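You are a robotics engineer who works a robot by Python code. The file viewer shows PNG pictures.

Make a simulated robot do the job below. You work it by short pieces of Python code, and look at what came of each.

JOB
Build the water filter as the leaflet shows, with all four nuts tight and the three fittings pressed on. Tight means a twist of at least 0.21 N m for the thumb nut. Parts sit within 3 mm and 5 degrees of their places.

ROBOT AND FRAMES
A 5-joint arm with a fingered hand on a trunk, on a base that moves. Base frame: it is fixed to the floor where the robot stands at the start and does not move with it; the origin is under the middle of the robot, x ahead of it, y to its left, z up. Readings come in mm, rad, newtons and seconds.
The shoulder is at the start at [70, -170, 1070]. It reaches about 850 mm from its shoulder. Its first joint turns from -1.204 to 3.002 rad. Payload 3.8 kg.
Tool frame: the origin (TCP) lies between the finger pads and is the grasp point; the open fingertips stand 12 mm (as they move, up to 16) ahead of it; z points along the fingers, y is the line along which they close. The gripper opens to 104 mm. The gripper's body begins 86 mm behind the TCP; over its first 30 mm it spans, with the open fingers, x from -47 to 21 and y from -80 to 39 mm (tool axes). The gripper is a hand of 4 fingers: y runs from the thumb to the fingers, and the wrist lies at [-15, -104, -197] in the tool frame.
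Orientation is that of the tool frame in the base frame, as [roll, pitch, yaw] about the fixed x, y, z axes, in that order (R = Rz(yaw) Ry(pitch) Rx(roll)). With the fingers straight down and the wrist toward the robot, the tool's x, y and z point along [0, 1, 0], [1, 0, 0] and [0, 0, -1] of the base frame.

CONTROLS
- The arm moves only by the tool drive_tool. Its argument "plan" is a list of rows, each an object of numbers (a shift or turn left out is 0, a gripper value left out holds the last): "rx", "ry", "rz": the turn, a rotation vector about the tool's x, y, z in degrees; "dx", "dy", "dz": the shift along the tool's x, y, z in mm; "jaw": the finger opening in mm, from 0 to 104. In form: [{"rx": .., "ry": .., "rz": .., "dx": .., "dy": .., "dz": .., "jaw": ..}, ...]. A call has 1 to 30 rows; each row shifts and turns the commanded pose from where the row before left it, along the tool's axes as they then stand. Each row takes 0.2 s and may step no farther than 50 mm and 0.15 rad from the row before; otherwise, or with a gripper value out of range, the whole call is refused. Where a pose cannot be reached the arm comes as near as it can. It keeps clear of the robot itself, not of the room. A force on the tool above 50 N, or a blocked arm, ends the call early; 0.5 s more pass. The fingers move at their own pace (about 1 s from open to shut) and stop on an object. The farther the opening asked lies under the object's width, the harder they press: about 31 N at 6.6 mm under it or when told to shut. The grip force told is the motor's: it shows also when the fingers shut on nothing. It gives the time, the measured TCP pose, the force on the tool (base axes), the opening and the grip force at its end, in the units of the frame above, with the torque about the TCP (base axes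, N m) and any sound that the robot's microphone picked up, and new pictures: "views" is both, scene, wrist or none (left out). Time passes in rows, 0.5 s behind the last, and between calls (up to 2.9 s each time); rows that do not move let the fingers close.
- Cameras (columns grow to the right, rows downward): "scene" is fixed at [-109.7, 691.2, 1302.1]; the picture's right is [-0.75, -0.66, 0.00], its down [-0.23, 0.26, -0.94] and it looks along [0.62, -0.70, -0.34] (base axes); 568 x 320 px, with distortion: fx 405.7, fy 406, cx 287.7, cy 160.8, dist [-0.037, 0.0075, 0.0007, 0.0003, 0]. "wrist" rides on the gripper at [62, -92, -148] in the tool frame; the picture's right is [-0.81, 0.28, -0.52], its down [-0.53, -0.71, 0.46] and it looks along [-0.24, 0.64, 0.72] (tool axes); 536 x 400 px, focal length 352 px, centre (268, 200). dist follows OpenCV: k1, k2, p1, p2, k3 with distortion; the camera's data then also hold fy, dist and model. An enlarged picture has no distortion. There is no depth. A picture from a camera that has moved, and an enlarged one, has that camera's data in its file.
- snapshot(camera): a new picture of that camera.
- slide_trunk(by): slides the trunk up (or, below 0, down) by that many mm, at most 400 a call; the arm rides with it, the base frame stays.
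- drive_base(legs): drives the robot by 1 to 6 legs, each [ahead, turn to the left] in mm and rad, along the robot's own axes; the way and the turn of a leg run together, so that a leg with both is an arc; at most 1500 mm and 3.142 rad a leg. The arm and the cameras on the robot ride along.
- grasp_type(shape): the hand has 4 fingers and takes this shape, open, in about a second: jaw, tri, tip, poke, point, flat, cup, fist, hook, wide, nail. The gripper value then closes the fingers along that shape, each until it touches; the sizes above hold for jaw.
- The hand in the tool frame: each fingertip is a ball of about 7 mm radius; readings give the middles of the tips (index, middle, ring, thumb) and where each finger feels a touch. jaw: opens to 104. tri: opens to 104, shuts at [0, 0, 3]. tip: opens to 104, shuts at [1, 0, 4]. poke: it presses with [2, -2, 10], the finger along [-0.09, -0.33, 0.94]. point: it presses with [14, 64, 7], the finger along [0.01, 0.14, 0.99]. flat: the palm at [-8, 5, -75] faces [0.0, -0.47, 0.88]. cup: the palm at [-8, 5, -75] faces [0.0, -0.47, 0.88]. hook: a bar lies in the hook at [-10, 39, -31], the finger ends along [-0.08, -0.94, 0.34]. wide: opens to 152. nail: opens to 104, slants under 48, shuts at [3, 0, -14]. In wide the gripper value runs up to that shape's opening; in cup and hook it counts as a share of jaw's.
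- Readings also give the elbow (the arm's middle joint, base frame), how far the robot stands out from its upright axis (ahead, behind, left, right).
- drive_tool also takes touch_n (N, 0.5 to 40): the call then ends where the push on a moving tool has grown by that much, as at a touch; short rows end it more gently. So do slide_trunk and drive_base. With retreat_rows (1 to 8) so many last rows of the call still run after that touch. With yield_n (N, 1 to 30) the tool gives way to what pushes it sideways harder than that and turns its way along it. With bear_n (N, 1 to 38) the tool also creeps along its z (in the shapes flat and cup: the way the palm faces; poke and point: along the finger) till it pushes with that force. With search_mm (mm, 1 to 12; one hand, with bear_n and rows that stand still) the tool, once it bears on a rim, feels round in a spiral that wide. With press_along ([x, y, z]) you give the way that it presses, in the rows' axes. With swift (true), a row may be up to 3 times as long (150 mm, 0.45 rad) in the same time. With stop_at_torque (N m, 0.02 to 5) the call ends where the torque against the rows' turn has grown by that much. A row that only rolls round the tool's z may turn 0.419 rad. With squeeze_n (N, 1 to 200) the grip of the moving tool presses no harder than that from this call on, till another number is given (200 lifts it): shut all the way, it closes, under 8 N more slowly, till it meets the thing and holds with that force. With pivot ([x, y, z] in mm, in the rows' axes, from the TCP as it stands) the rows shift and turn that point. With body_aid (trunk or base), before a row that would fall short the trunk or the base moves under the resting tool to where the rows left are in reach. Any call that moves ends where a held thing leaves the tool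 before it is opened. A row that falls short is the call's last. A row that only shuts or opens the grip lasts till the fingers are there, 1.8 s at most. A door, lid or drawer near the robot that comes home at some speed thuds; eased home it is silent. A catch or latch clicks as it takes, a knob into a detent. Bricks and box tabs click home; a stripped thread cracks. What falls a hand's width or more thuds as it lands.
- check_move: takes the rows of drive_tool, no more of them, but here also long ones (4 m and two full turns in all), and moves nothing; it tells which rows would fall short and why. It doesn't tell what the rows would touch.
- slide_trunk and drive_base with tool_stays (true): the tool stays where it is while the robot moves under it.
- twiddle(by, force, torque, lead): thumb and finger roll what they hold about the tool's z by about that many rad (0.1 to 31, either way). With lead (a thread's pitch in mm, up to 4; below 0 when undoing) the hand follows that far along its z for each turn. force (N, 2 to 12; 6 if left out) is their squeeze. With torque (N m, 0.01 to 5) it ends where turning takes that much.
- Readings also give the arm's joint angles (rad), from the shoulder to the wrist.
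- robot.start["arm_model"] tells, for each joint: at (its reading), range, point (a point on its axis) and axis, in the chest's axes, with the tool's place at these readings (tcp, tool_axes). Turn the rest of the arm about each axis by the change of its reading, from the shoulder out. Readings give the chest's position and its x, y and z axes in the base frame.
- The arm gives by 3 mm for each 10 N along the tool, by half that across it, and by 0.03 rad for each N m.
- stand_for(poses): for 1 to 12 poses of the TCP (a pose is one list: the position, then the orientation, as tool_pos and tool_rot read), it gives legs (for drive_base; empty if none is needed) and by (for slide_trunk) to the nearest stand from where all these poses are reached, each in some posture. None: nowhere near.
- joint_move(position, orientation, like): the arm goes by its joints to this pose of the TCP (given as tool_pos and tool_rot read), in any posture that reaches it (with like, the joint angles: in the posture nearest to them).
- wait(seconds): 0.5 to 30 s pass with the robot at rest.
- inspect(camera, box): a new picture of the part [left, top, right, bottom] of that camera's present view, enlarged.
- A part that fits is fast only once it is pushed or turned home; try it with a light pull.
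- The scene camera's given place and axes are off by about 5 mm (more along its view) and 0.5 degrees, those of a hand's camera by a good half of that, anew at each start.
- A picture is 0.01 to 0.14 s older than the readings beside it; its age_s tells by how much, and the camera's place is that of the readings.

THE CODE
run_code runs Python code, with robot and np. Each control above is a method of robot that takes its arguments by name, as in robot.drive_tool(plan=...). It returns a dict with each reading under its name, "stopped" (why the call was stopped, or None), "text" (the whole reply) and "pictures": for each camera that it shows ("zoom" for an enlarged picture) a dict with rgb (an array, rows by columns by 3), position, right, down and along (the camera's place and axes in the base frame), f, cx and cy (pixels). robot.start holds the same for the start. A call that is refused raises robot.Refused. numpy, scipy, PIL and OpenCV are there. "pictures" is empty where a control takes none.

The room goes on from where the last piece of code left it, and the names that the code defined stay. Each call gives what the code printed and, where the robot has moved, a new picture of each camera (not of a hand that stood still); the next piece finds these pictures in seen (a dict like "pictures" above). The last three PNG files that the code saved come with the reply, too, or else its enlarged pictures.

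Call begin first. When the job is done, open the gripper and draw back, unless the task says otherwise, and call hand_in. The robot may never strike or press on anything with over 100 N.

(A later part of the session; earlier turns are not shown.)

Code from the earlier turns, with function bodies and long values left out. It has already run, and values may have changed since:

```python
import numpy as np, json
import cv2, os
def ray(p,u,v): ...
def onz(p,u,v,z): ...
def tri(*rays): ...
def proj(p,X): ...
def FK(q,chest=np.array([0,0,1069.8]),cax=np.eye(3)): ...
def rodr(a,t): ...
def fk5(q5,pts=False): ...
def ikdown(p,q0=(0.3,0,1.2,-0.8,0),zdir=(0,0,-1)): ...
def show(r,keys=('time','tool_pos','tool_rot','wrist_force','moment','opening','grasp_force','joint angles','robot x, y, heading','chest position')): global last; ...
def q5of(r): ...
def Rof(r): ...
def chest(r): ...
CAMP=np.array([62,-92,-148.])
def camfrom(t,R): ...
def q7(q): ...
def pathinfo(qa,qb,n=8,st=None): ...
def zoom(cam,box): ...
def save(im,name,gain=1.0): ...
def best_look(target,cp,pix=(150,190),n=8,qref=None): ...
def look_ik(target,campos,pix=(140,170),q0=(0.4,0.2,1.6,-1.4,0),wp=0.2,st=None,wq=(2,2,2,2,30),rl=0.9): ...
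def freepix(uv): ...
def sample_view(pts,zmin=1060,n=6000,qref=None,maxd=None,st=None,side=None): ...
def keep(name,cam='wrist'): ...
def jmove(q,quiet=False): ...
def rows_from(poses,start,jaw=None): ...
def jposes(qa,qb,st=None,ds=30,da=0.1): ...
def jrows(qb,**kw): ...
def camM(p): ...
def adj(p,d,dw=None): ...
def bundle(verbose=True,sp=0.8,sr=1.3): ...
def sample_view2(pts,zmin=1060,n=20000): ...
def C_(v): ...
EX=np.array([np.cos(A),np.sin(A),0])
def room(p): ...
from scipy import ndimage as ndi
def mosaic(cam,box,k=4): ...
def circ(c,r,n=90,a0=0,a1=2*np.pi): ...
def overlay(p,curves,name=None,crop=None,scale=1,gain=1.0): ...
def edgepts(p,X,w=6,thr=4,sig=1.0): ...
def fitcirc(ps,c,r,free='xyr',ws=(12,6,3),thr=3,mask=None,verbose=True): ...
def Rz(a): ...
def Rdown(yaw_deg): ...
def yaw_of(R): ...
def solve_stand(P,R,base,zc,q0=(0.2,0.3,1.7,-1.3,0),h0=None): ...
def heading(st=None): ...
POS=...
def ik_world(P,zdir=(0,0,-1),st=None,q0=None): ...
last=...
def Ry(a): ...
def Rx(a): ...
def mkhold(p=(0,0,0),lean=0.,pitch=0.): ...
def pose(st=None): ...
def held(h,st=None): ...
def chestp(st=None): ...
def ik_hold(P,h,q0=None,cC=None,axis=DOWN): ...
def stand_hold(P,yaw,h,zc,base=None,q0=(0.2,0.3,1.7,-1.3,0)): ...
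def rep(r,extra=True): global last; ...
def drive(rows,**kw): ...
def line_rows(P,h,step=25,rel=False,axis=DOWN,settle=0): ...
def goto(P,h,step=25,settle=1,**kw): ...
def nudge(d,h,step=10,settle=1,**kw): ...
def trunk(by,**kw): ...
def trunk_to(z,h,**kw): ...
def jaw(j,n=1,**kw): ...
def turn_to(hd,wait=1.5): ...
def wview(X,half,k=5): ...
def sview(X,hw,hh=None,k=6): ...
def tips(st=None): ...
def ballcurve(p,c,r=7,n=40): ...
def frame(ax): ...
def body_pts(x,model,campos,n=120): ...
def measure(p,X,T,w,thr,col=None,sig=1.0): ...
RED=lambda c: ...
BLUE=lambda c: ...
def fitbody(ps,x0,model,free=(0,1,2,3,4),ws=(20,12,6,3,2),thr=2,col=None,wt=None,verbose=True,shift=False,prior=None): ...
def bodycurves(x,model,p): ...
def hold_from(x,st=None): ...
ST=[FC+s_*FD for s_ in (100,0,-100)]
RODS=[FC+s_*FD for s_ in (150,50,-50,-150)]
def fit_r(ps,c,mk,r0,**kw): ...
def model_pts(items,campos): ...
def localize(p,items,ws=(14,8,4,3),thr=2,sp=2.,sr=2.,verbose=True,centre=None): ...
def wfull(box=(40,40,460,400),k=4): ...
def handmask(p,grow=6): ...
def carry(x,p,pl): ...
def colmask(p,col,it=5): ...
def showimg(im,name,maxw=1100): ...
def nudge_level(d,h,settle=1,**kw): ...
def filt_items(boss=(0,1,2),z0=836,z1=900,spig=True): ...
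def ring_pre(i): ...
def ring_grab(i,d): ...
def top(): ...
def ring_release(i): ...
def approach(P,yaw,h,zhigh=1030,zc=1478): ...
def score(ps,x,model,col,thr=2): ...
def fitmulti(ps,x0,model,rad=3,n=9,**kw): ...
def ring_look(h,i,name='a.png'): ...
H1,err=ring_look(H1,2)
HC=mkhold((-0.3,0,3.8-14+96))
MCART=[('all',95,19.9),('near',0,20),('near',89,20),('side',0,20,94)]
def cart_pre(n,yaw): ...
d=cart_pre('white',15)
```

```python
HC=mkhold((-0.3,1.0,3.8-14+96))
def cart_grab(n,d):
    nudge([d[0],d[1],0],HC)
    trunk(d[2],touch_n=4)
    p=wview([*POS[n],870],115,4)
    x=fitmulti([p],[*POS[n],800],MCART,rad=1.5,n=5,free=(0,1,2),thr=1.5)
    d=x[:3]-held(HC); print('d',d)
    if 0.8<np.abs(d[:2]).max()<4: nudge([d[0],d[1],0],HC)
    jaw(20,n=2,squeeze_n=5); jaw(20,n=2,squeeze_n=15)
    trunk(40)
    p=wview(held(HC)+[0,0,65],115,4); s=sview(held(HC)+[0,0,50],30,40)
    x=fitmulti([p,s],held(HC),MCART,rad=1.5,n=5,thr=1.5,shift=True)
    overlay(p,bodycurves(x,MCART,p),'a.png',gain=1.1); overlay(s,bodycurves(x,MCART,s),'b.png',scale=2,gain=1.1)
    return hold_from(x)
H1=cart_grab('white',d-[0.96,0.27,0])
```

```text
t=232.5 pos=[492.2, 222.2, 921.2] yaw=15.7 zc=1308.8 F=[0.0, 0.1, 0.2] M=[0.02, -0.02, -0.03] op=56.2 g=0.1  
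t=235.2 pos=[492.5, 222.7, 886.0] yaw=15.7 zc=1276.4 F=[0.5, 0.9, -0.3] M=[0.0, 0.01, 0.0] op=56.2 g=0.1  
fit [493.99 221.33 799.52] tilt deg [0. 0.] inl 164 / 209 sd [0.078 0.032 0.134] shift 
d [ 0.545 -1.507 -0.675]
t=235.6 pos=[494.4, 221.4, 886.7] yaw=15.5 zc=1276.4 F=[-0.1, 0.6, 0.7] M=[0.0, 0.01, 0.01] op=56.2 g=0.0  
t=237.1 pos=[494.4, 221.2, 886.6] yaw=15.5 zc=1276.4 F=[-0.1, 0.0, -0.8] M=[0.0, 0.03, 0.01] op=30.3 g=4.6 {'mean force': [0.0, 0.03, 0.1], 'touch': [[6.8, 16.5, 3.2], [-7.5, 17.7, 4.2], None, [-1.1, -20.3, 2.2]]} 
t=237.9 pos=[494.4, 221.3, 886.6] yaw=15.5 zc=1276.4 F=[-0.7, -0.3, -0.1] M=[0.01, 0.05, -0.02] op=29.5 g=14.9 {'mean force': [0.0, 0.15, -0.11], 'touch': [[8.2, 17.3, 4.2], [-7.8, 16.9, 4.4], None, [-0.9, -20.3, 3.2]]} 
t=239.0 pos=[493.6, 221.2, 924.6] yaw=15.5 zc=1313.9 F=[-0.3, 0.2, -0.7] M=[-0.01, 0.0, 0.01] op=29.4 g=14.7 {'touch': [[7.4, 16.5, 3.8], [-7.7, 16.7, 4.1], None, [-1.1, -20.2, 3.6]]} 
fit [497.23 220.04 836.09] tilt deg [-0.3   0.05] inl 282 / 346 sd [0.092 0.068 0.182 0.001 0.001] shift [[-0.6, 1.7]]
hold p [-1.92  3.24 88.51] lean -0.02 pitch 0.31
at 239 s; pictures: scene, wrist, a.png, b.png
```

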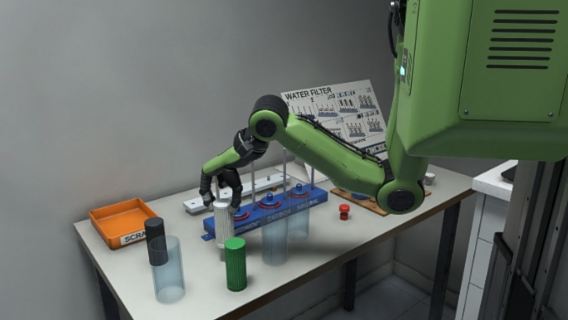

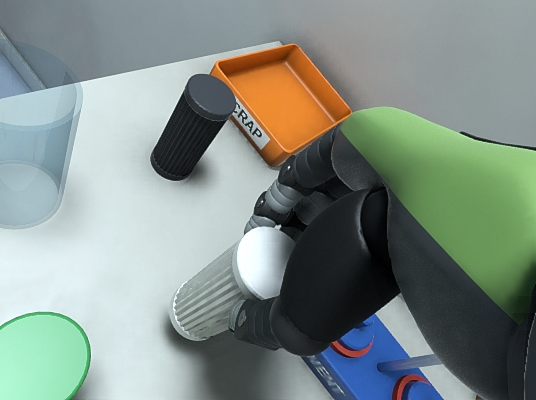

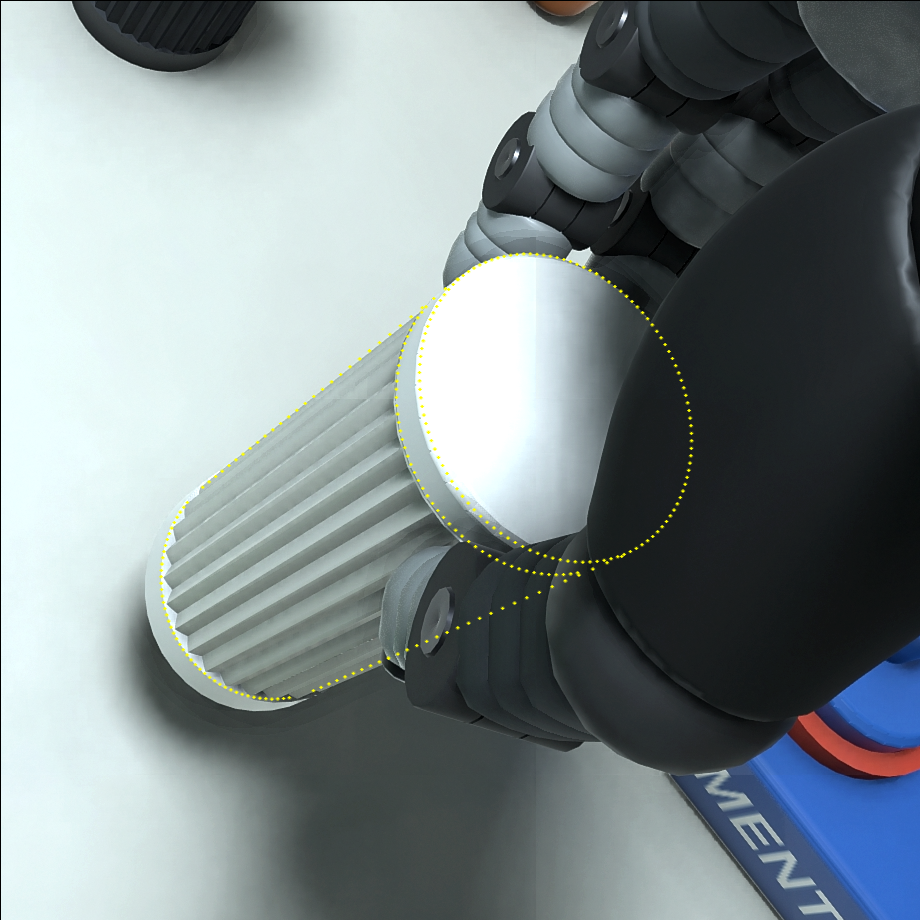

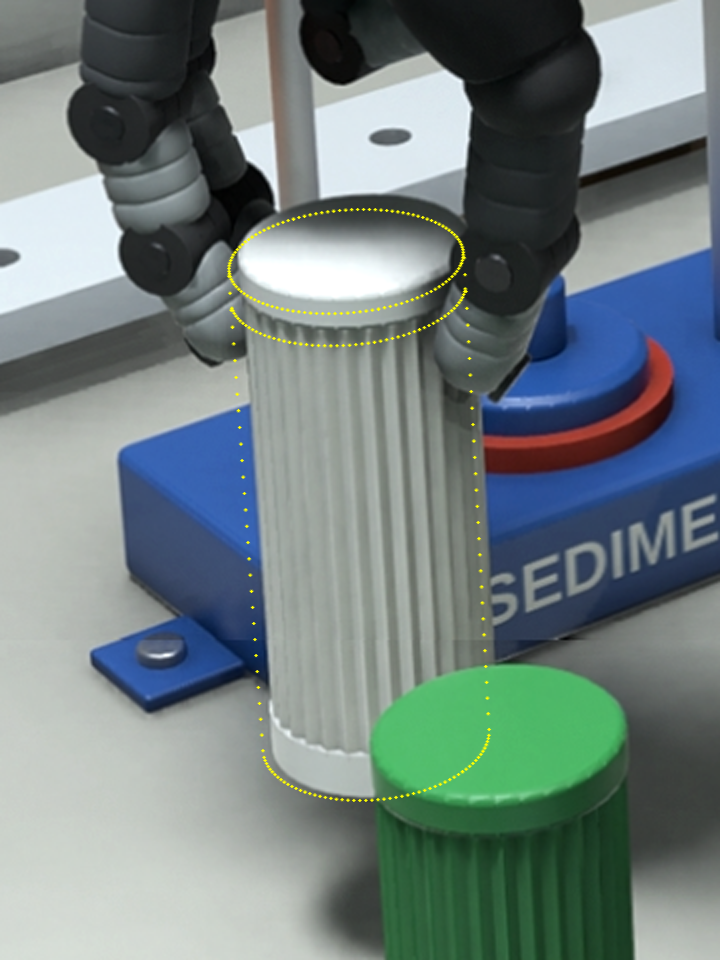

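```python
N1,SL=C_('N1z'),C_('Sl')
def scan(ps,c,mk,vals):
    out=[]
    for v in vals:
        sc=0
        for p in ps:
            X,T,vis=body_pts(np.r_[c,0,0][:5],mk(v),p['position']); q,N,ok=measure(p,X,T,2.5,1.5)
            d=((proj(p,X)-q)*N).sum(1)[ok&vis]; sc+=np.exp(-d**2/1).sum()
        out.append((round(float(v),1),round(sc)))
    return out
for n in ('green','black'):
    c=[*POS[n],800]
    print(n,[a for a in scan([N1,SL],c,lambda z:[('near',z,20)],np.r_[np.arange(-1,9,.5),np.arange(86,98,.5)]) if a[1]>20])
    print(scan([N1,SL],c,lambda r:[('side',10,r,85)],np.arange(18,20.3,.2)))
    print(scan([N1,SL],c,lambda z:[('far',z,19.8)],np.arange(94,98,.5)))
```

```text
green [(-0.5, 44), (0.0, 38), (1.5, 21), (2.5, 22), (3.0, 22), (3.5, 23), (4.0, 24), (4.5, 32), (5.0, 26), (7.0, 24), (7.5, 46), (8.0, 26), (8.5, 37), (86.5, 21), (87.0, 28), (87.5, 29), (88.0, 29), (88.5, 22), (89.0, 30), (89.5, 55), (90.0, 43), (90.5, 51), (91.0, 32), (91.5, 21), (95.5, 30), (96.0, 43), (96.5, 31), (97.0, 21), (97.5, 32)]
[(18.0, 39), (18.2, 37), (18.4, 39), (18.6, 30), (18.8, 19), (19.0, 18), (19.2, 33), (19.4, 67), (19.6, 98), (19.8, 75), (20.0, 36), (20.2, 13)]
[(94.0, 3), (94.5, 6), (95.0, 18), (95.5, 45), (96.0, 92), (96.5, 72), (97.0, 61), (97.5, 55)]
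black [(-1.0, 21), (-0.5, 56), (0.0, 96), (0.5, 64), (1.0, 37), (1.5, 21), (2.5, 26), (3.0, 38), (3.5, 41), (4.0, 37), (4.5, 31), (5.0, 23), (6.5, 24), (7.0, 31), (7.5, 49), (8.0, 59), (8.5, 64), (86.0, 25), (86.5, 28), (87.0, 27), (87.5, 28), (88.0, 33), (88.5, 27), (89.0, 26), (89.5, 71), (90.0, 84), (90.5, 42), (91.0, 59), (91.5, 43), (92.0, 22), (92.5, 26), (93.0, 30), (93.5, 25), (94.5, 22), (95.0, 33), (95.5, 53), (96.0, 65), (96.5, 57), (97.0, 40), (97.5, 55)]
[(18.0, 61), (18.2, 42), (18.4, 21), (18.6, 12), (18.8, 7), (19.0, 11), (19.2, 35), (19.4, 88), (19.6, 110), (19.8, 68), (20.0, 22), (20.2, 13)]
[(94.0, 26), (94.5, 39), (95.0, 28), (95.5, 41), (96.0, 96), (96.5, 75), (97.0, 22), (97.5, 23)]
at 239 s; pictures: none, as the robot has not moved
```

```python
MCART=[('far',96.1,19.8),('near',0,20),('near',8,20),('near',89.8,20),('side',10,19.6,86)]
p=wview(held(HC)+[0,0,65],115,4); s=sview(held(HC)+[0,0,50],30,40)
x=fitmulti([p,s],held(HC),MCART,rad=1.5,n=7,thr=1.5,shift=True); H1=hold_from(x)
overlay(p,bodycurves(x,MCART,p),'a.png',gain=1.1); overlay(s,bodycurves(x,MCART,s),'b.png',scale=2,gain=1.1);
```

```text
fit [493.29 221.22 838.33] tilt deg [ 0.52 -0.36] inl 363 / 417 sd [0.061 0.034 0.171 0.001 0.001] shift [[1.1, -0.9]]
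hold p [ 0.28 -0.24 86.26] lean 0.6 pitch -0.37
at 239 s; pictures: a.png, b.png
```

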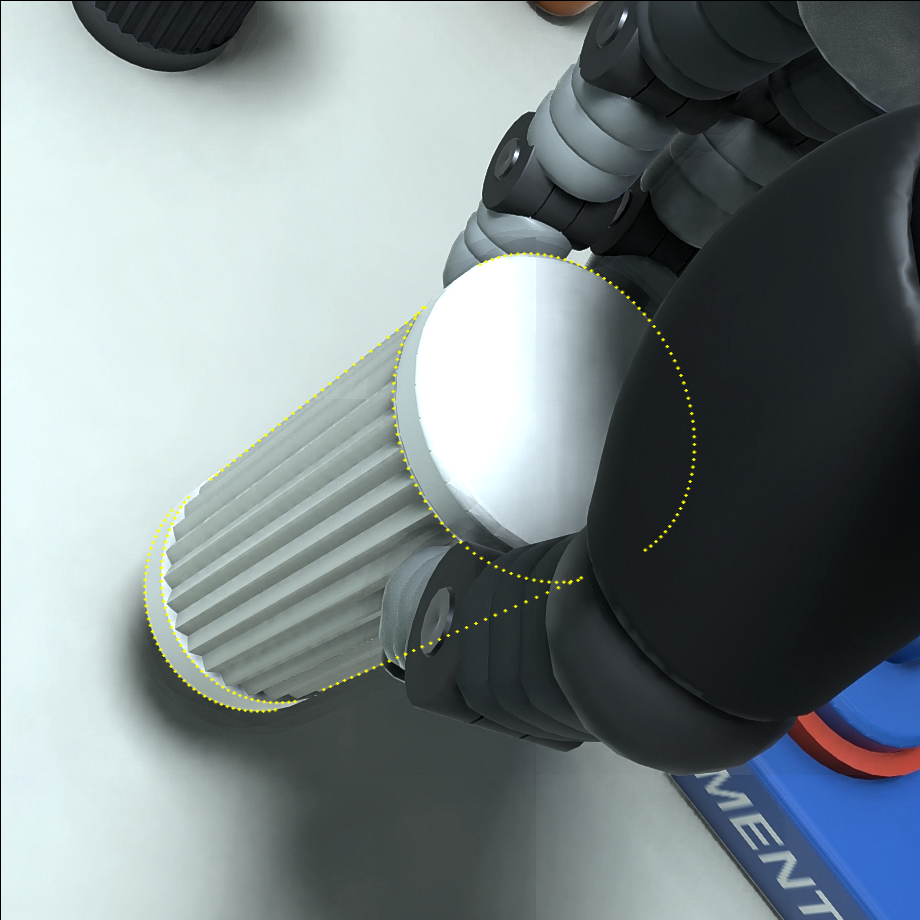

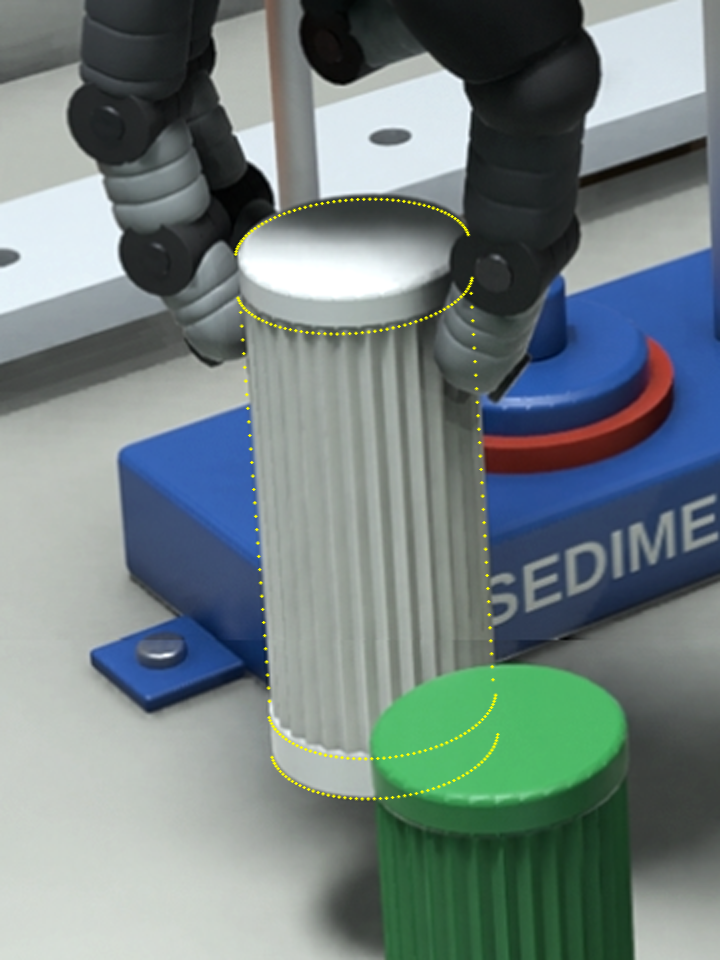

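```python
def bodymask(p,x,zs,r,grow=6):
    e1,e2,ax=frame(np.array([x[3],x[4],1.])); th=np.linspace(0,2*np.pi,40)
    X=np.concatenate([x[:3]+z*ax+r*(np.outer(np.cos(th),e1)+np.outer(np.sin(th),e2)) for z in zs])
    hull=cv2.convexHull(proj(p,X).astype(np.int32)); m=np.zeros(p['rgb'].shape[:2],np.uint8); cv2.fillConvexPoly(m,hull,1)
    return ndi.binary_dilation(m>0,iterations=grow)
def filt_items2(spig=(0,1,2),z1=930):
    it=[(np.r_[r,0],[('side',836,3.92,z1)],200) for r in RODS]
    it+=[(np.r_[ST[i],0],[('near',844,8),('side',845,8,855)],64) for i in spig]
    it+=[(np.r_[r,0],[('near',830,3.92)],24) for r in RODS]
    it+=[(np.r_[ST[i],0],[('side',837,24.2,841)],24) for i in spig]
    return it
def part_look(h,tgt,model,zs,r,items,thr=1.5,col=None,sbox=(40,48),zc=45,wbox=(60,90,440,400),rad=1.5,maskhand=True,extra_masks=()):
    p=wfull(wbox); s=sview(held(h)+[0,0,zc],*sbox)
    t,R=pose(); a=-R@h['v']; x0=np.r_[held(h),a[:2]/a[2]]
    x=fitmulti([p,s],x0,model,rad=rad,n=5,thr=thr,col=col,shift=True)
    pm=dict(p); pm['mask']=handmask(p)|bodymask(p,x,zs,r); sm=dict(s); sm['mask']=bodymask(s,x,zs,r,3)
    for xx,zz,rr in extra_masks:
        pm['mask']|=bodymask(p,xx,zz,rr); sm['mask']|=bodymask(s,xx,zz,rr,3)
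    pl=localize(pm,items,sr=0.1); pl.pop('mask'); sl=localize(sm,items,ws=(6,4,3),sr=0.05); sl.pop('mask')
    x2=carry(x,p,pl); print('wrist alone',(tgt-x2[:2]).round(2),x2[2].round(2))
    x3=fitbody([pl,sl],x2,model,ws=(5,3,2),thr=thr,col=col)
    hh=hold_from(carry(x3,pl,p))
    err=np.r_[tgt-x3[:2],x3[2]]; print('both: to target',err.round(2),'tilt',np.degrees(x3[3:]).round(2))
    showimg(overlay(pl,[pl['X']]+bodycurves(x3,model,pl),gain=1.1),'a.png',1000)
    showimg(overlay(sl,[sl['X']]+bodycurves(x3,model,sl),scale=2,gain=1.1),'b.png',1000)
    return hh,err
approach(ST[0],-9,H1,zhigh=1005)
trunk_to(867,H1,touch_n=4)
H1,err=part_look(H1,ST[0],MCART,(0,97),20,filt_items2())
```

```text
t=241.5 pos=[493.7, 221.6, 1088.6] yaw=15.4 zc=1475.9 F=[0.2, 1.2, -0.7] M=[-0.02, 0.01, -0.02] op=29.4 g=15.3 {'touch': [[8.5, 17.4, 3.5], [-8.6, 17.3, 3.0], None, [-0.4, -19.9, 3.1]]} 
heading 27.9 [ 0.11   0.415  2.013 -1.612  0.704] 0.0
t=244.4 pos=[497.2, 163.3, 1089.1] yaw=8.7 zc=1476.6 F=[0.4, 0.1, 0.0] M=[-0.01, -0.01, -0.02] op=29.1 g=14.5 {'mean force': [0.09, -0.07, -0.4], 'touch': [[7.3, 17.5, 3.8], [-7.6, 17.0, 4.5], None, [-0.5, -19.8, 3.3]]} 
  base [-0.3, 167.5, 0.489] heading 28.0
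t=245.9 pos=[581.6, 111.0, 1093.4] yaw=-8.8 zc=1476.6 F=[0.4, 0.2, -0.5] M=[0.02, 0.01, 0.03] op=29.1 g=15.2 {'touch': [[7.3, 17.1, 3.8], [-8.2, 17.0, 3.9], None, [-1.2, -20.2, 3.6]]} 
t=255.1 pos=[579.4, 110.7, 954.1] yaw=-9.3 zc=1338.9 F=[-0.1, -0.3, -1.5] M=[0.0, -0.01, 0.01] op=28.5 g=15.3 {'touch': [[7.5, 17.5, 4.3], [-7.9, 17.0, 4.7], None, [-1.0, -20.2, 2.5]]} 
fit [579.87 109.34 867.24] tilt deg [0.1  0.39] inl 447 / 476 sd [0.058 0.058 0.206 0.001 0.001] shift [[-0.2, -0.8]]
loc [-0.09  0.24  0.22  0.    0.   -0.  ] inl 176 / 194 sd [0.04 0.03 0.26 0.05 0.05 0.05]
loc [ 0.53 -0.5  -0.03 -0.   -0.    0.  ] inl 363 / 371 sd [0.4  0.34 0.28 0.02 0.03 0.03]
wrist alone [0.4 0.6] 867.47
fit [579.72 109.64 867.72] tilt deg [0.05 0.4 ] inl 435 / 473 sd [0.034 0.036 0.084 0.001 0.   ] shift 
hold p [-0.44  0.3  86.62] lean 0.12 pitch -0.19
both: to target [  0.47   0.54 867.72] tilt [0.05 0.4 ]
at 255 s; pictures: scene, wrist, a.png, b.png
```

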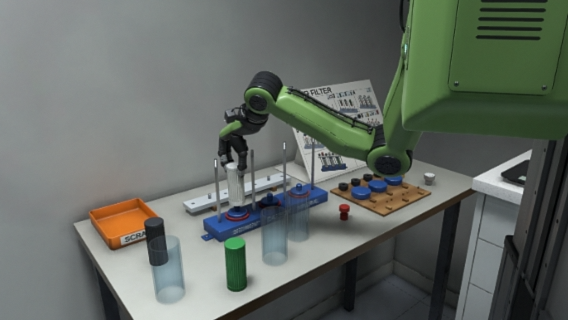

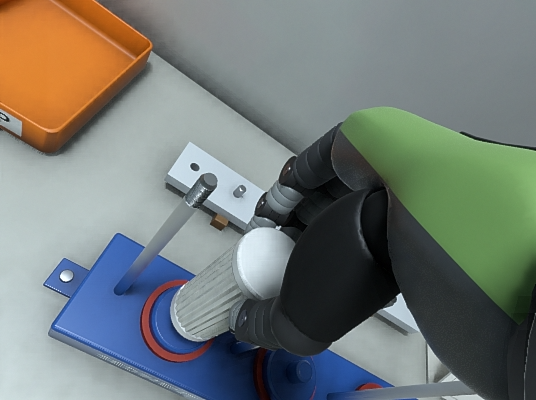

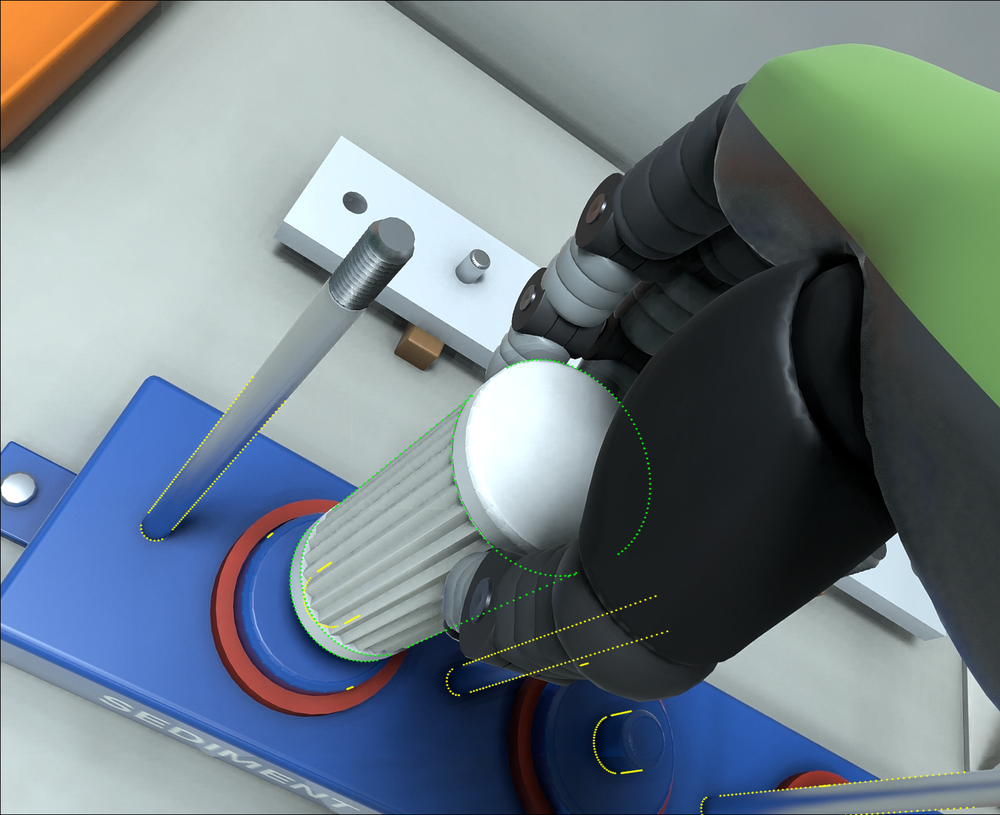

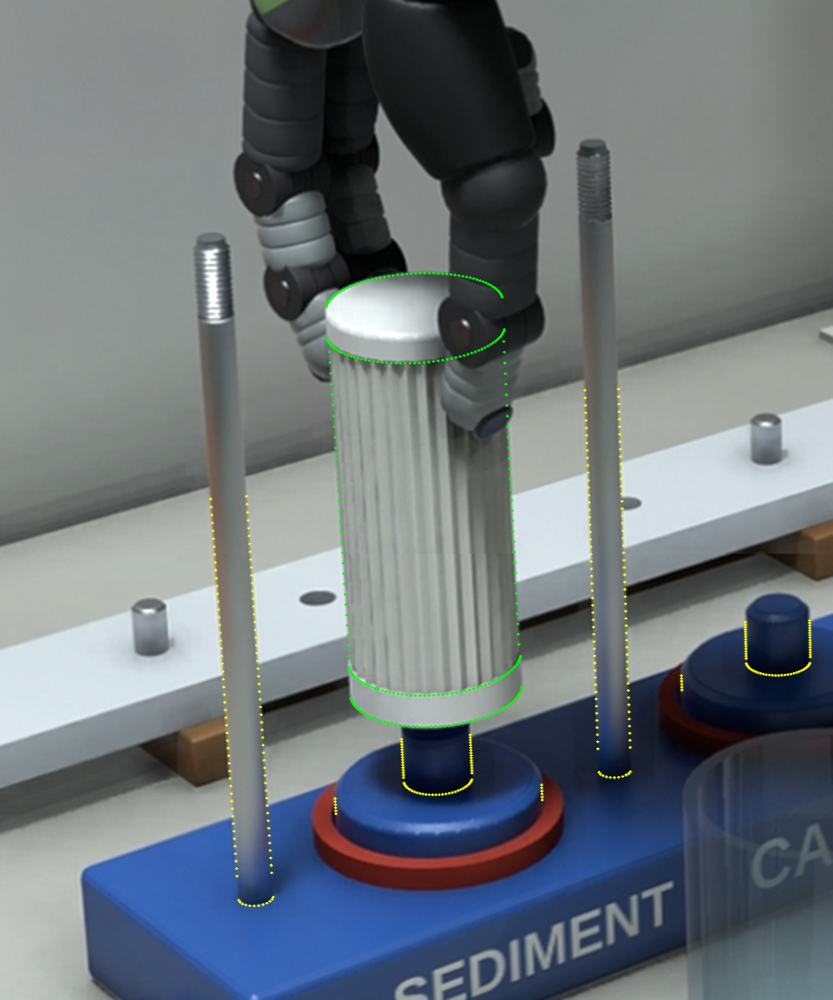

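```python
nudge([err[0],err[1],0],H1)
trunk(-27,touch_n=4)
print(held(H1))
s=sview([*ST[0],880],30,40); overlay(s,[circ([*ST[0],844],20,40)],'b.png',scale=2,gain=1.1);
```

```text
t=255.6 pos=[581.5, 111.5, 952.1] yaw=-9.3 zc=1338.9 F=[-0.4, -0.4, -0.4] M=[0.0, 0.0, 0.02] op=28.5 g=15.1 {'touch': [[6.9, 16.9, 3.5], [-7.9, 16.7, 3.5], None, [-0.5, -20.5, 2.5]]} 
t=257.9 pos=[581.9, 111.8, 929.5] yaw=-9.3 zc=1313.3 F=[-0.5, -0.3, 0.8] M=[0.03, 0.04, -0.01] op=28.5 g=14.7 {'touch': [[6.6, 17.4, 4.2], [-7.7, 17.5, 4.5], None, [-2.7, -19.9, 3.7]]} STOP: the force on the tool changed by as much as was asked; the commanded pose is now the measured one
[582.547 110.37  842.896]
at 258 s; pictures: scene, wrist, b.png
```

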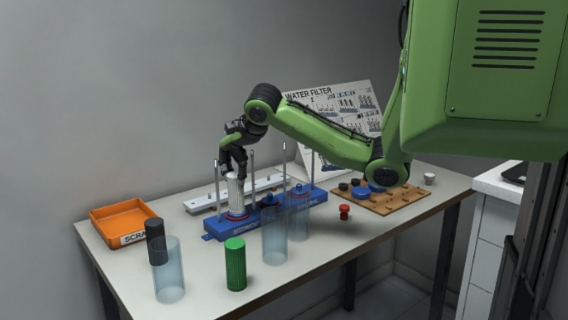

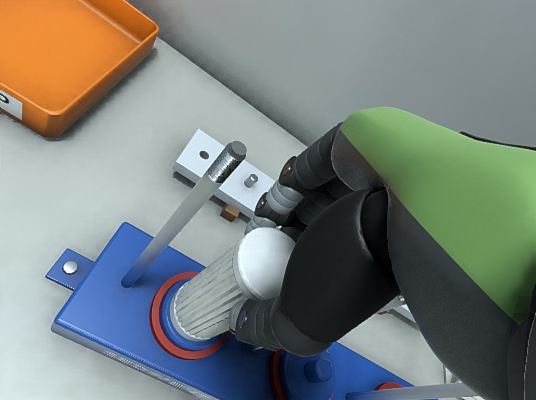

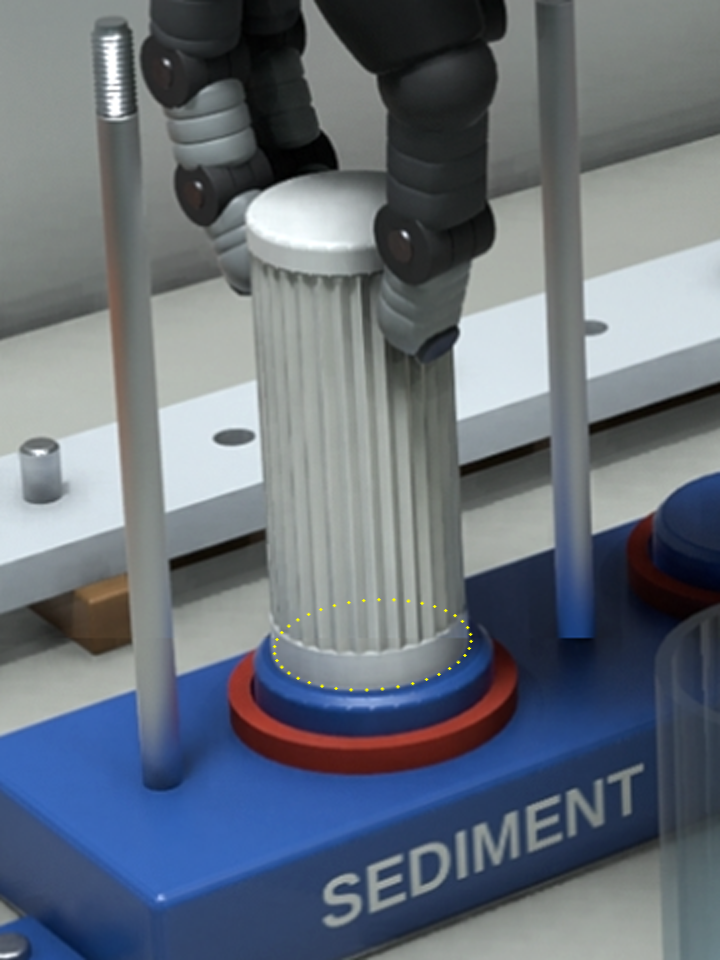

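```python
def cart_release(i):
    jaw(56,n=2)
    trunk(45,touch_n=5)
    p=wview([*ST[i],900],115,4); s=sview([*ST[i],890],30,40)
    x=fitmulti([p,s],[*ST[i],844],MCART,rad=1.5,n=5,thr=1.5,shift=True); print('off',ST[i]-x[:2])
    overlay(s,[],'c.png',scale=1.5,gain=1.1)
    return x
x=cart_release(0)
if abs(x[2]-844)<2.5 and np.abs(x[3:]).max()<0.03:
    d=cart_pre('black',25)
```

```text
t=259.3 pos=[581.8, 111.7, 929.2] yaw=-9.3 zc=1313.3 F=[0.3, 0.5, 0.4] M=[0.0, 0.01, 0.02] op=56.3 g=0.1 {'mean force': [-0.08, 0.09, 0.4]} 
t=262.5 pos=[582.2, 112.0, 973.1] yaw=-9.3 zc=1357.9 F=[0.1, 0.8, 0.1] M=[-0.03, 0.01, -0.02] op=56.4 g=0.1  
fit [582.12 110.63 843.34] tilt deg [ 0.02 -0.03] inl 485 / 543 sd [0.046 0.043 0.148 0.001 0.001] shift [[2.6, -1.3]]
off [-1.937 -0.452]
t=264.5 pos=[582.1, 111.8, 1094.3] yaw=-9.3 zc=1477.6 F=[-1.0, -0.6, -0.2] M=[0.02, 0.01, 0.01] op=56.4 g=0.1  
heading 34.0 [ 0.347  0.099  1.754 -1.462  0.155] 0.0
t=267.1 pos=[585.5, 171.3, 1094.1] yaw=-3.3 zc=1477.3 F=[-0.2, -0.2, -0.6] M=[0.03, 0.01, -0.01] op=56.4 g=0.0 {'mean force': [0.32, 0.22, -0.07]} 
  base [2.8, 168.4, 0.593] heading 33.9
t=268.9 pos=[596.0, 324.9, 1091.1] yaw=24.9 zc=1475.7 F=[-0.5, 0.1, -0.5] M=[-0.02, 0.0, 0.03] op=56.4 g=0.1  
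t=269.4 pos=[596.0, 323.2, 1091.6] yaw=24.8 zc=1476.0 F=[-0.7, 1.1, -0.4] M=[0.01, -0.05, -0.02] op=56.4 g=0.0 {'mean force': [-0.1, 0.01, 0.24]} 
t=272.0 pos=[594.7, 323.5, 921.3] yaw=24.8 zc=1308.0 F=[0.8, 0.1, 0.5] M=[-0.05, 0.03, 0.0] op=56.4 g=0.1  
fit [596.21 322.75 799.63] tilt deg [0. 0.] inl 237 / 249 sd [0.053 0.022 0.112] shift 
d [  0.455  -0.716 -35.87 ]
at 272 s; pictures: scene, wrist, c.png, a.png
```

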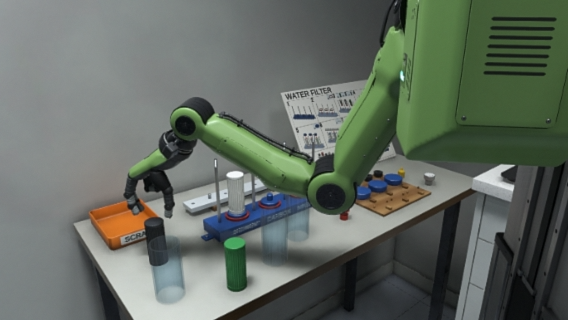

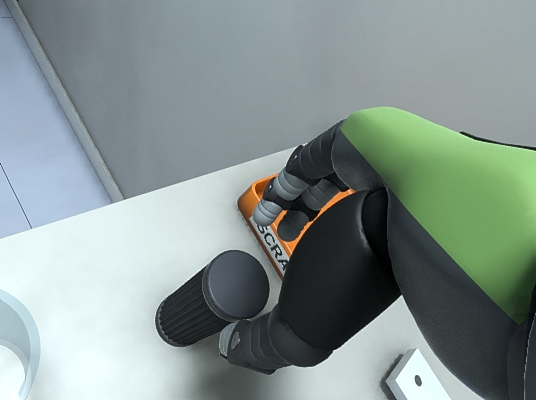

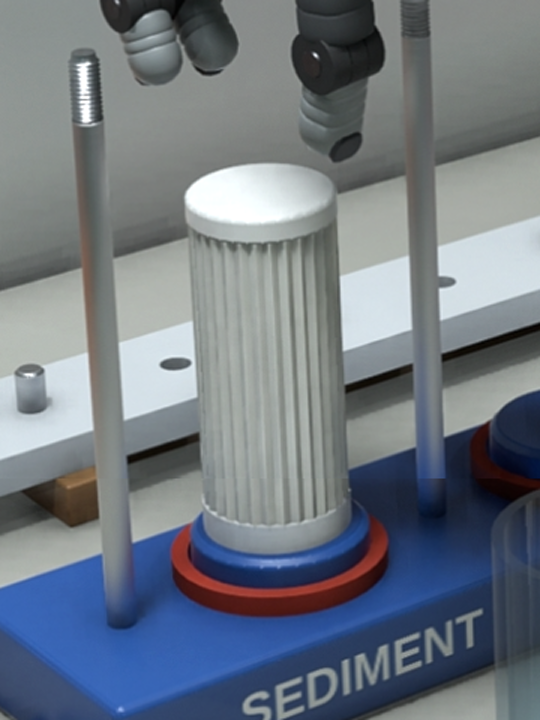

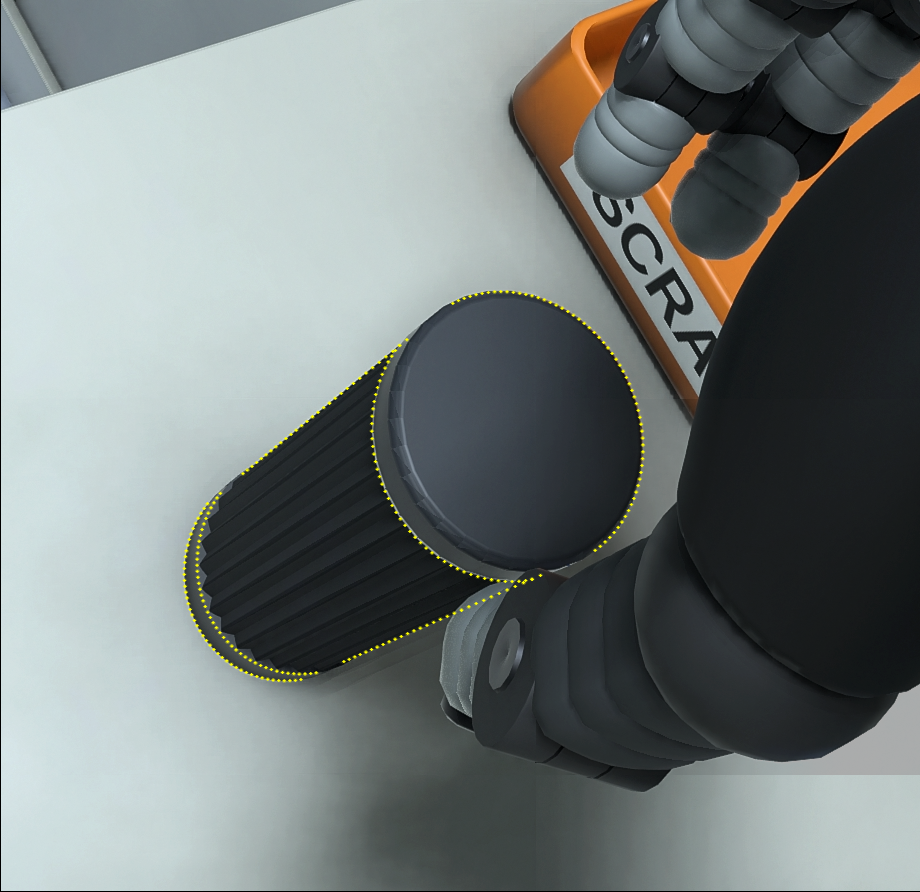

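```python
OBST={n:(POS[n],28,913) for n in ('tube1','tube2','tube3')}
OBST['green']=(POS['green'],20,897)
for i,r_ in enumerate(RODS): OBST[f'rod{i+1}']=(r_,4,991)
def clearance(q=None,dz=0,cC=None):
    q=q5of(last) if q is None else q; c,C=cC or chestp(); c=c+[0,0,dz]
    t,R,P=fk5(q,True); P=[c+C@a for a in P]; t=c+C@t; R=C@R
    S=[(P[2],62,'elbow'),(P[3],50,'wrist'),(t+R@CAMP,30,'cam'),(P[4],42,'flange')]+[(P[2]+(P[3]-P[2])*s_,44,'forearm') for s_ in np.linspace(0,1,8)]+[(P[1]+(P[2]-P[1])*s_,55,'upper') for s_ in np.linspace(0,1,8)]
    out=[]
    for n,(xy,r_,zt) in OBST.items():
        out.append(min((round(np.hypot(max(np.linalg.norm(a[:2]-xy)-r_,0),max(a[2]-zt,0))-rr),n,nm) for a,rr,nm in S))
    out.append(min((round(np.hypot(max(297-a@EX,0),max(a[2]-800,0))-rr),'table',nm) for a,rr,nm in S))
    return sorted(out)[:4]
print(last['elbow'],clearance(dz=-36))
```

```text
[294.1, 120.0, 1001.3] [(49, 'tube2', 'elbow'), (85, 'tube3', 'elbow'), (91, 'tube1', 'cam'), (92, 'green', 'forearm')]
at 272 s; pictures: none, as the robot has not moved
```

```python
H1=cart_grab('black',d)
```

```text
t=272.5 pos=[594.0, 323.7, 919.7] yaw=24.8 zc=1307.9 F=[0.0, 0.1, 0.8] M=[-0.01, 0.08, 0.0] op=56.4 g=0.1  
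t=275.2 pos=[595.3, 322.7, 884.9] yaw=24.6 zc=1269.7 F=[-0.2, 0.4, 0.3] M=[0.0, -0.01, 0.0] op=56.4 g=0.0  
fit [596.65 323.39 799.93] tilt deg [0. 0.] inl 213 / 228 sd [0.053 0.017 0.106] shift 
d [0.527 0.825 0.83 ]
t=275.7 pos=[594.9, 322.6, 884.1] yaw=24.8 zc=1269.8 F=[0.3, 0.2, 0.5] M=[-0.05, -0.04, -0.02] op=56.4 g=0.1  
t=277.3 pos=[594.8, 322.6, 883.7] yaw=24.8 zc=1269.8 F=[-0.7, -0.3, -0.1] M=[0.01, 0.0, -0.01] op=31.5 g=5.3 {'mean force': [0.05, 0.06, 0.08], 'touch': [[7.2, 16.8, 4.2], [-7.3, 16.4, 3.7], None, [1.1, -20.6, 3.2]]} 
t=278.1 pos=[594.9, 322.6, 883.7] yaw=24.8 zc=1269.8 F=[-0.1, 0.4, 0.3] M=[-0.01, -0.04, 0.0] op=29.5 g=14.4 {'mean force': [-0.07, -0.21, 0.0], 'touch': [[8.6, 16.9, 3.1], [-6.0, 16.0, 4.1], None, [1.2, -18.7, 3.8]]} 
t=279.2 pos=[595.2, 321.9, 922.3] yaw=24.8 zc=1309.7 F=[0.4, 0.6, -0.3] M=[0.0, -0.02, 0.01] op=29.5 g=15.2 {'touch': [[7.6, 16.5, 4.1], [-7.0, 16.2, 3.3], None, [0.3, -18.8, 3.0]]} 
fit [595.44 323.78 837.8 ] tilt deg [ 0.28 -0.24] inl 305 / 400 sd [0.074 0.043 0.21  0.001 0.001] shift [[-0.5, -2.4]]
hold p [ 1.61  1.48 84.49] lean 0.33 pitch 0.17
at 279 s; pictures: scene, wrist, a.png, b.png
```

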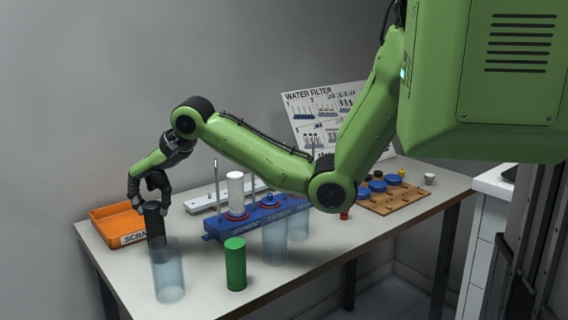

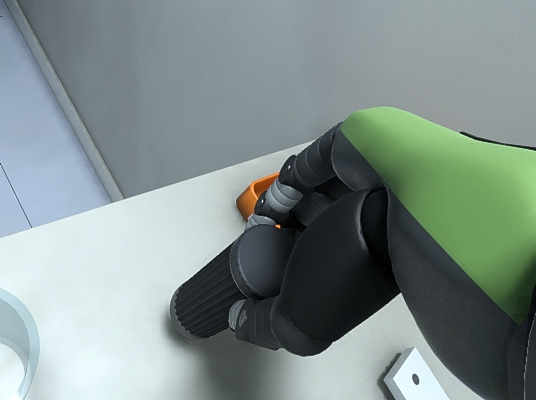

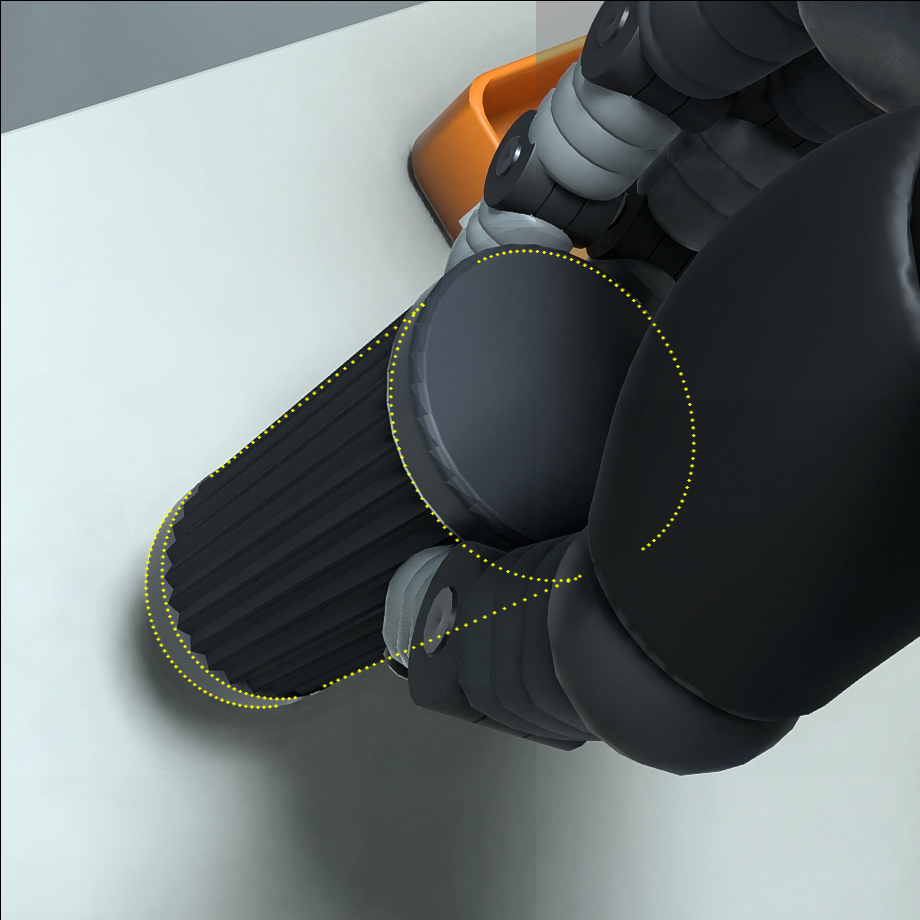

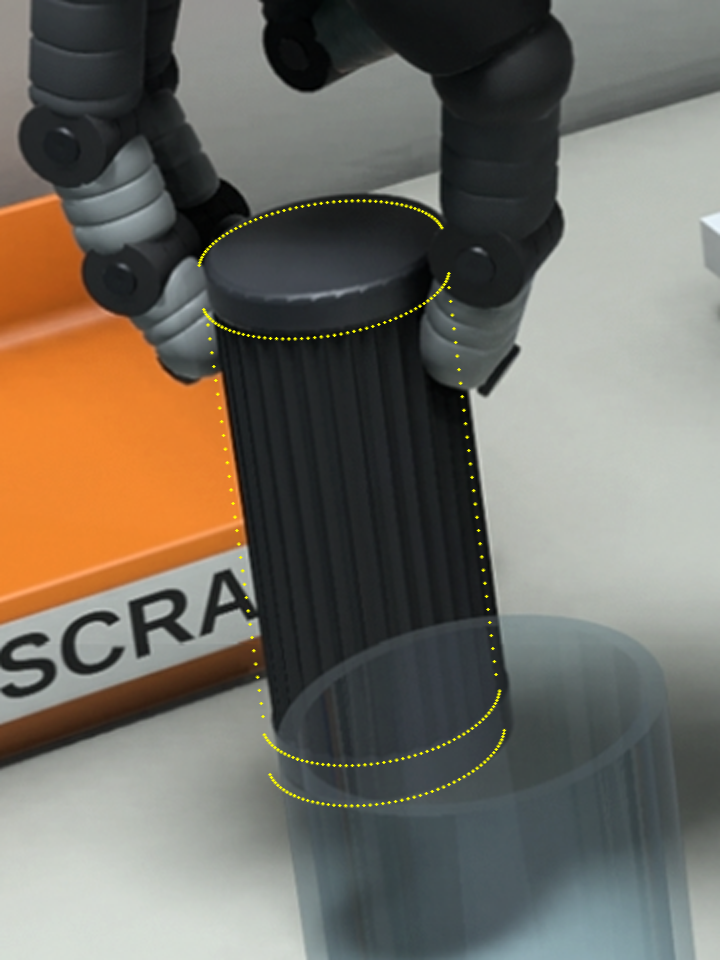

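```python
def measure(p,X,T,w,thr,col=None,sig=1.0,wantG=False):
    if '_g' not in p or p.get('_sig')!=sig: p['_g']=ndi.gaussian_filter(p['rgb'].astype(np.float32),(sig,sig,0)); p['_sig']=sig
    uv=proj(p,X); t=proj(p,X+0.1*T)-uv; t/=np.linalg.norm(t,axis=1)[:,None]; N=np.c_[t[:,1],-t[:,0]]
    s=np.arange(-w,w+.01,.25); I=0
    for o in (-2,0,2):
        Q=uv[:,None,:]+s[None,:,None]*N[:,None,:]+o*t[:,None,:]
        I=I+np.stack([ndi.map_coordinates(p['_g'][...,k],[Q[...,1],Q[...,0]],order=1,mode='nearest') for k in range(3)],-1)/3
    G=np.linalg.norm(np.gradient(I,.25,axis=1),axis=2)
    pk=np.zeros_like(G,bool); pk[:,1:-1]=(G[:,1:-1]>=G[:,:-2])&(G[:,1:-1]>G[:,2:])&(G[:,1:-1]>thr)
    sc=np.where(pk,np.sqrt(np.minimum(G,40))*np.exp(-(s/w)**2*1.0)[None,:],0)
    j=sc.argmax(1); ok=sc.max(1)>0
    H,Wd=p['rgb'].shape[:2]; ok&=(uv[:,0]>w+3)&(uv[:,0]<Wd-w-3)&(uv[:,1]>w+3)&(uv[:,1]<H-w-3)
    q=uv+s[j][:,None]*N
    if col is not None:
        g=[np.stack([ndi.map_coordinates(p['_g'][...,k],[(q+o*N)[:,1],(q+o*N)[:,0]],order=1,mode='nearest') for k in range(3)],-1) for o in (-3,3)]
        ok&=col(g[0])|col(g[1])
    if 'mask' in p: ok&=~p['mask'][np.clip(q[:,1].astype(int),0,H-1),np.clip(q[:,0].astype(int),0,Wd-1)]
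    if wantG: return q,N,ok,G[np.arange(len(j)),j]
    return q,N,ok
def score(ps,x,model,col,thr=2):
    p=ps[0]; X,T,vis=body_pts(x,model,p['position']); q,N,ok,G=measure(p,X,T,3,thr,col,wantG=True)
    d=((proj(p,X)-q)*N).sum(1); m=ok&vis
    return (np.exp(-d**2/2)*np.sqrt(np.minimum(G,40)))[m].sum()
approach(ST[1],-9,H1,zhigh=1005)
print(clearance(dz=-165))
trunk_to(867,H1,touch_n=4)
CARTS=[(np.r_[ST[0],844,0,0],(0,97),20.5)]
H1,err=part_look(H1,ST[1],MCART,(0,97),20,filt_items2((1,2)),extra_masks=CARTS)
```

```text
t=281.8 pos=[597.4, 323.3, 1092.1] yaw=24.8 zc=1477.4 F=[0.2, -0.3, -1.6] M=[0.02, 0.04, 0.0] op=29.4 g=15.5 {'touch': [[7.7, 17.2, 4.6], [-7.0, 15.7, 4.2], None, [2.2, -19.5, 2.6]]} 
heading 8.9 [ 0.22   0.206  1.922 -1.532  0.33 ] 0.0
t=285.2 pos=[604.4, 53.3, 1092.7] yaw=-0.7 zc=1477.4 F=[-0.1, -0.2, -0.7] M=[-0.02, 0.01, -0.02] op=29.4 g=14.9 {'mean force': [-0.06, -0.16, -0.79], 'touch': [[8.2, 17.2, 4.2], [-7.1, 16.2, 4.2], None, [1.0, -19.1, 2.7]]} 
  base [-1.7, 164.2, 0.145] heading 8.5
t=286.2 pos=[563.1, 10.8, 1089.0] yaw=-8.4 zc=1477.4 F=[0.2, 0.0, -1.2] M=[-0.01, 0.0, -0.01] op=29.4 g=15.5 {'touch': [[8.6, 16.8, 4.0], [-6.9, 16.3, 4.5], None, [1.7, -18.9, 2.7]]} 
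[(73, 'rod3', 'flange'), (85, 'rod2', 'flange'), (118, 'rod1', 'cam'), (125, 'tube3', 'flange')]
t=295.2 pos=[563.1, 10.1, 951.5] yaw=-8.4 zc=1342.4 F=[-0.1, -0.4, -1.4] M=[-0.03, 0.0, 0.0] op=29.4 g=14.9 {'touch': [[7.6, 16.9, 3.9], [-6.7, 16.0, 4.2], None, [1.0, -19.1, 3.5]]} 
fit [564.01   9.68 867.93] tilt deg [0.02 1.04] inl 408 / 459 sd [0.052 0.052 0.17  0.001 0.001] shift [[2.4, 0.7]]
loc [-1.37  0.32 -0.78  0.01  0.    0.  ] inl 168 / 191 sd [0.03 0.03 0.27 0.06 0.05 0.05]
loc [ 0.3  -0.21  0.25 -0.    0.    0.  ] inl 355 / 376 sd [0.41 0.41 0.29 0.03 0.03 0.03]
wrist alone [1.97 1.39] 867.15
fit [562.65   9.98 867.12] tilt deg [0.03 1.06] inl 311 / 386 sd [0.042 0.044 0.13  0.001 0.001] shift 
hold p [ 0.27  1.27 83.6 ] lean -0.66 pitch 0.33
both: to target [  1.96   1.43 867.12] tilt [0.03 1.06]
at 295 s; pictures: scene, wrist, a.png, b.png
```

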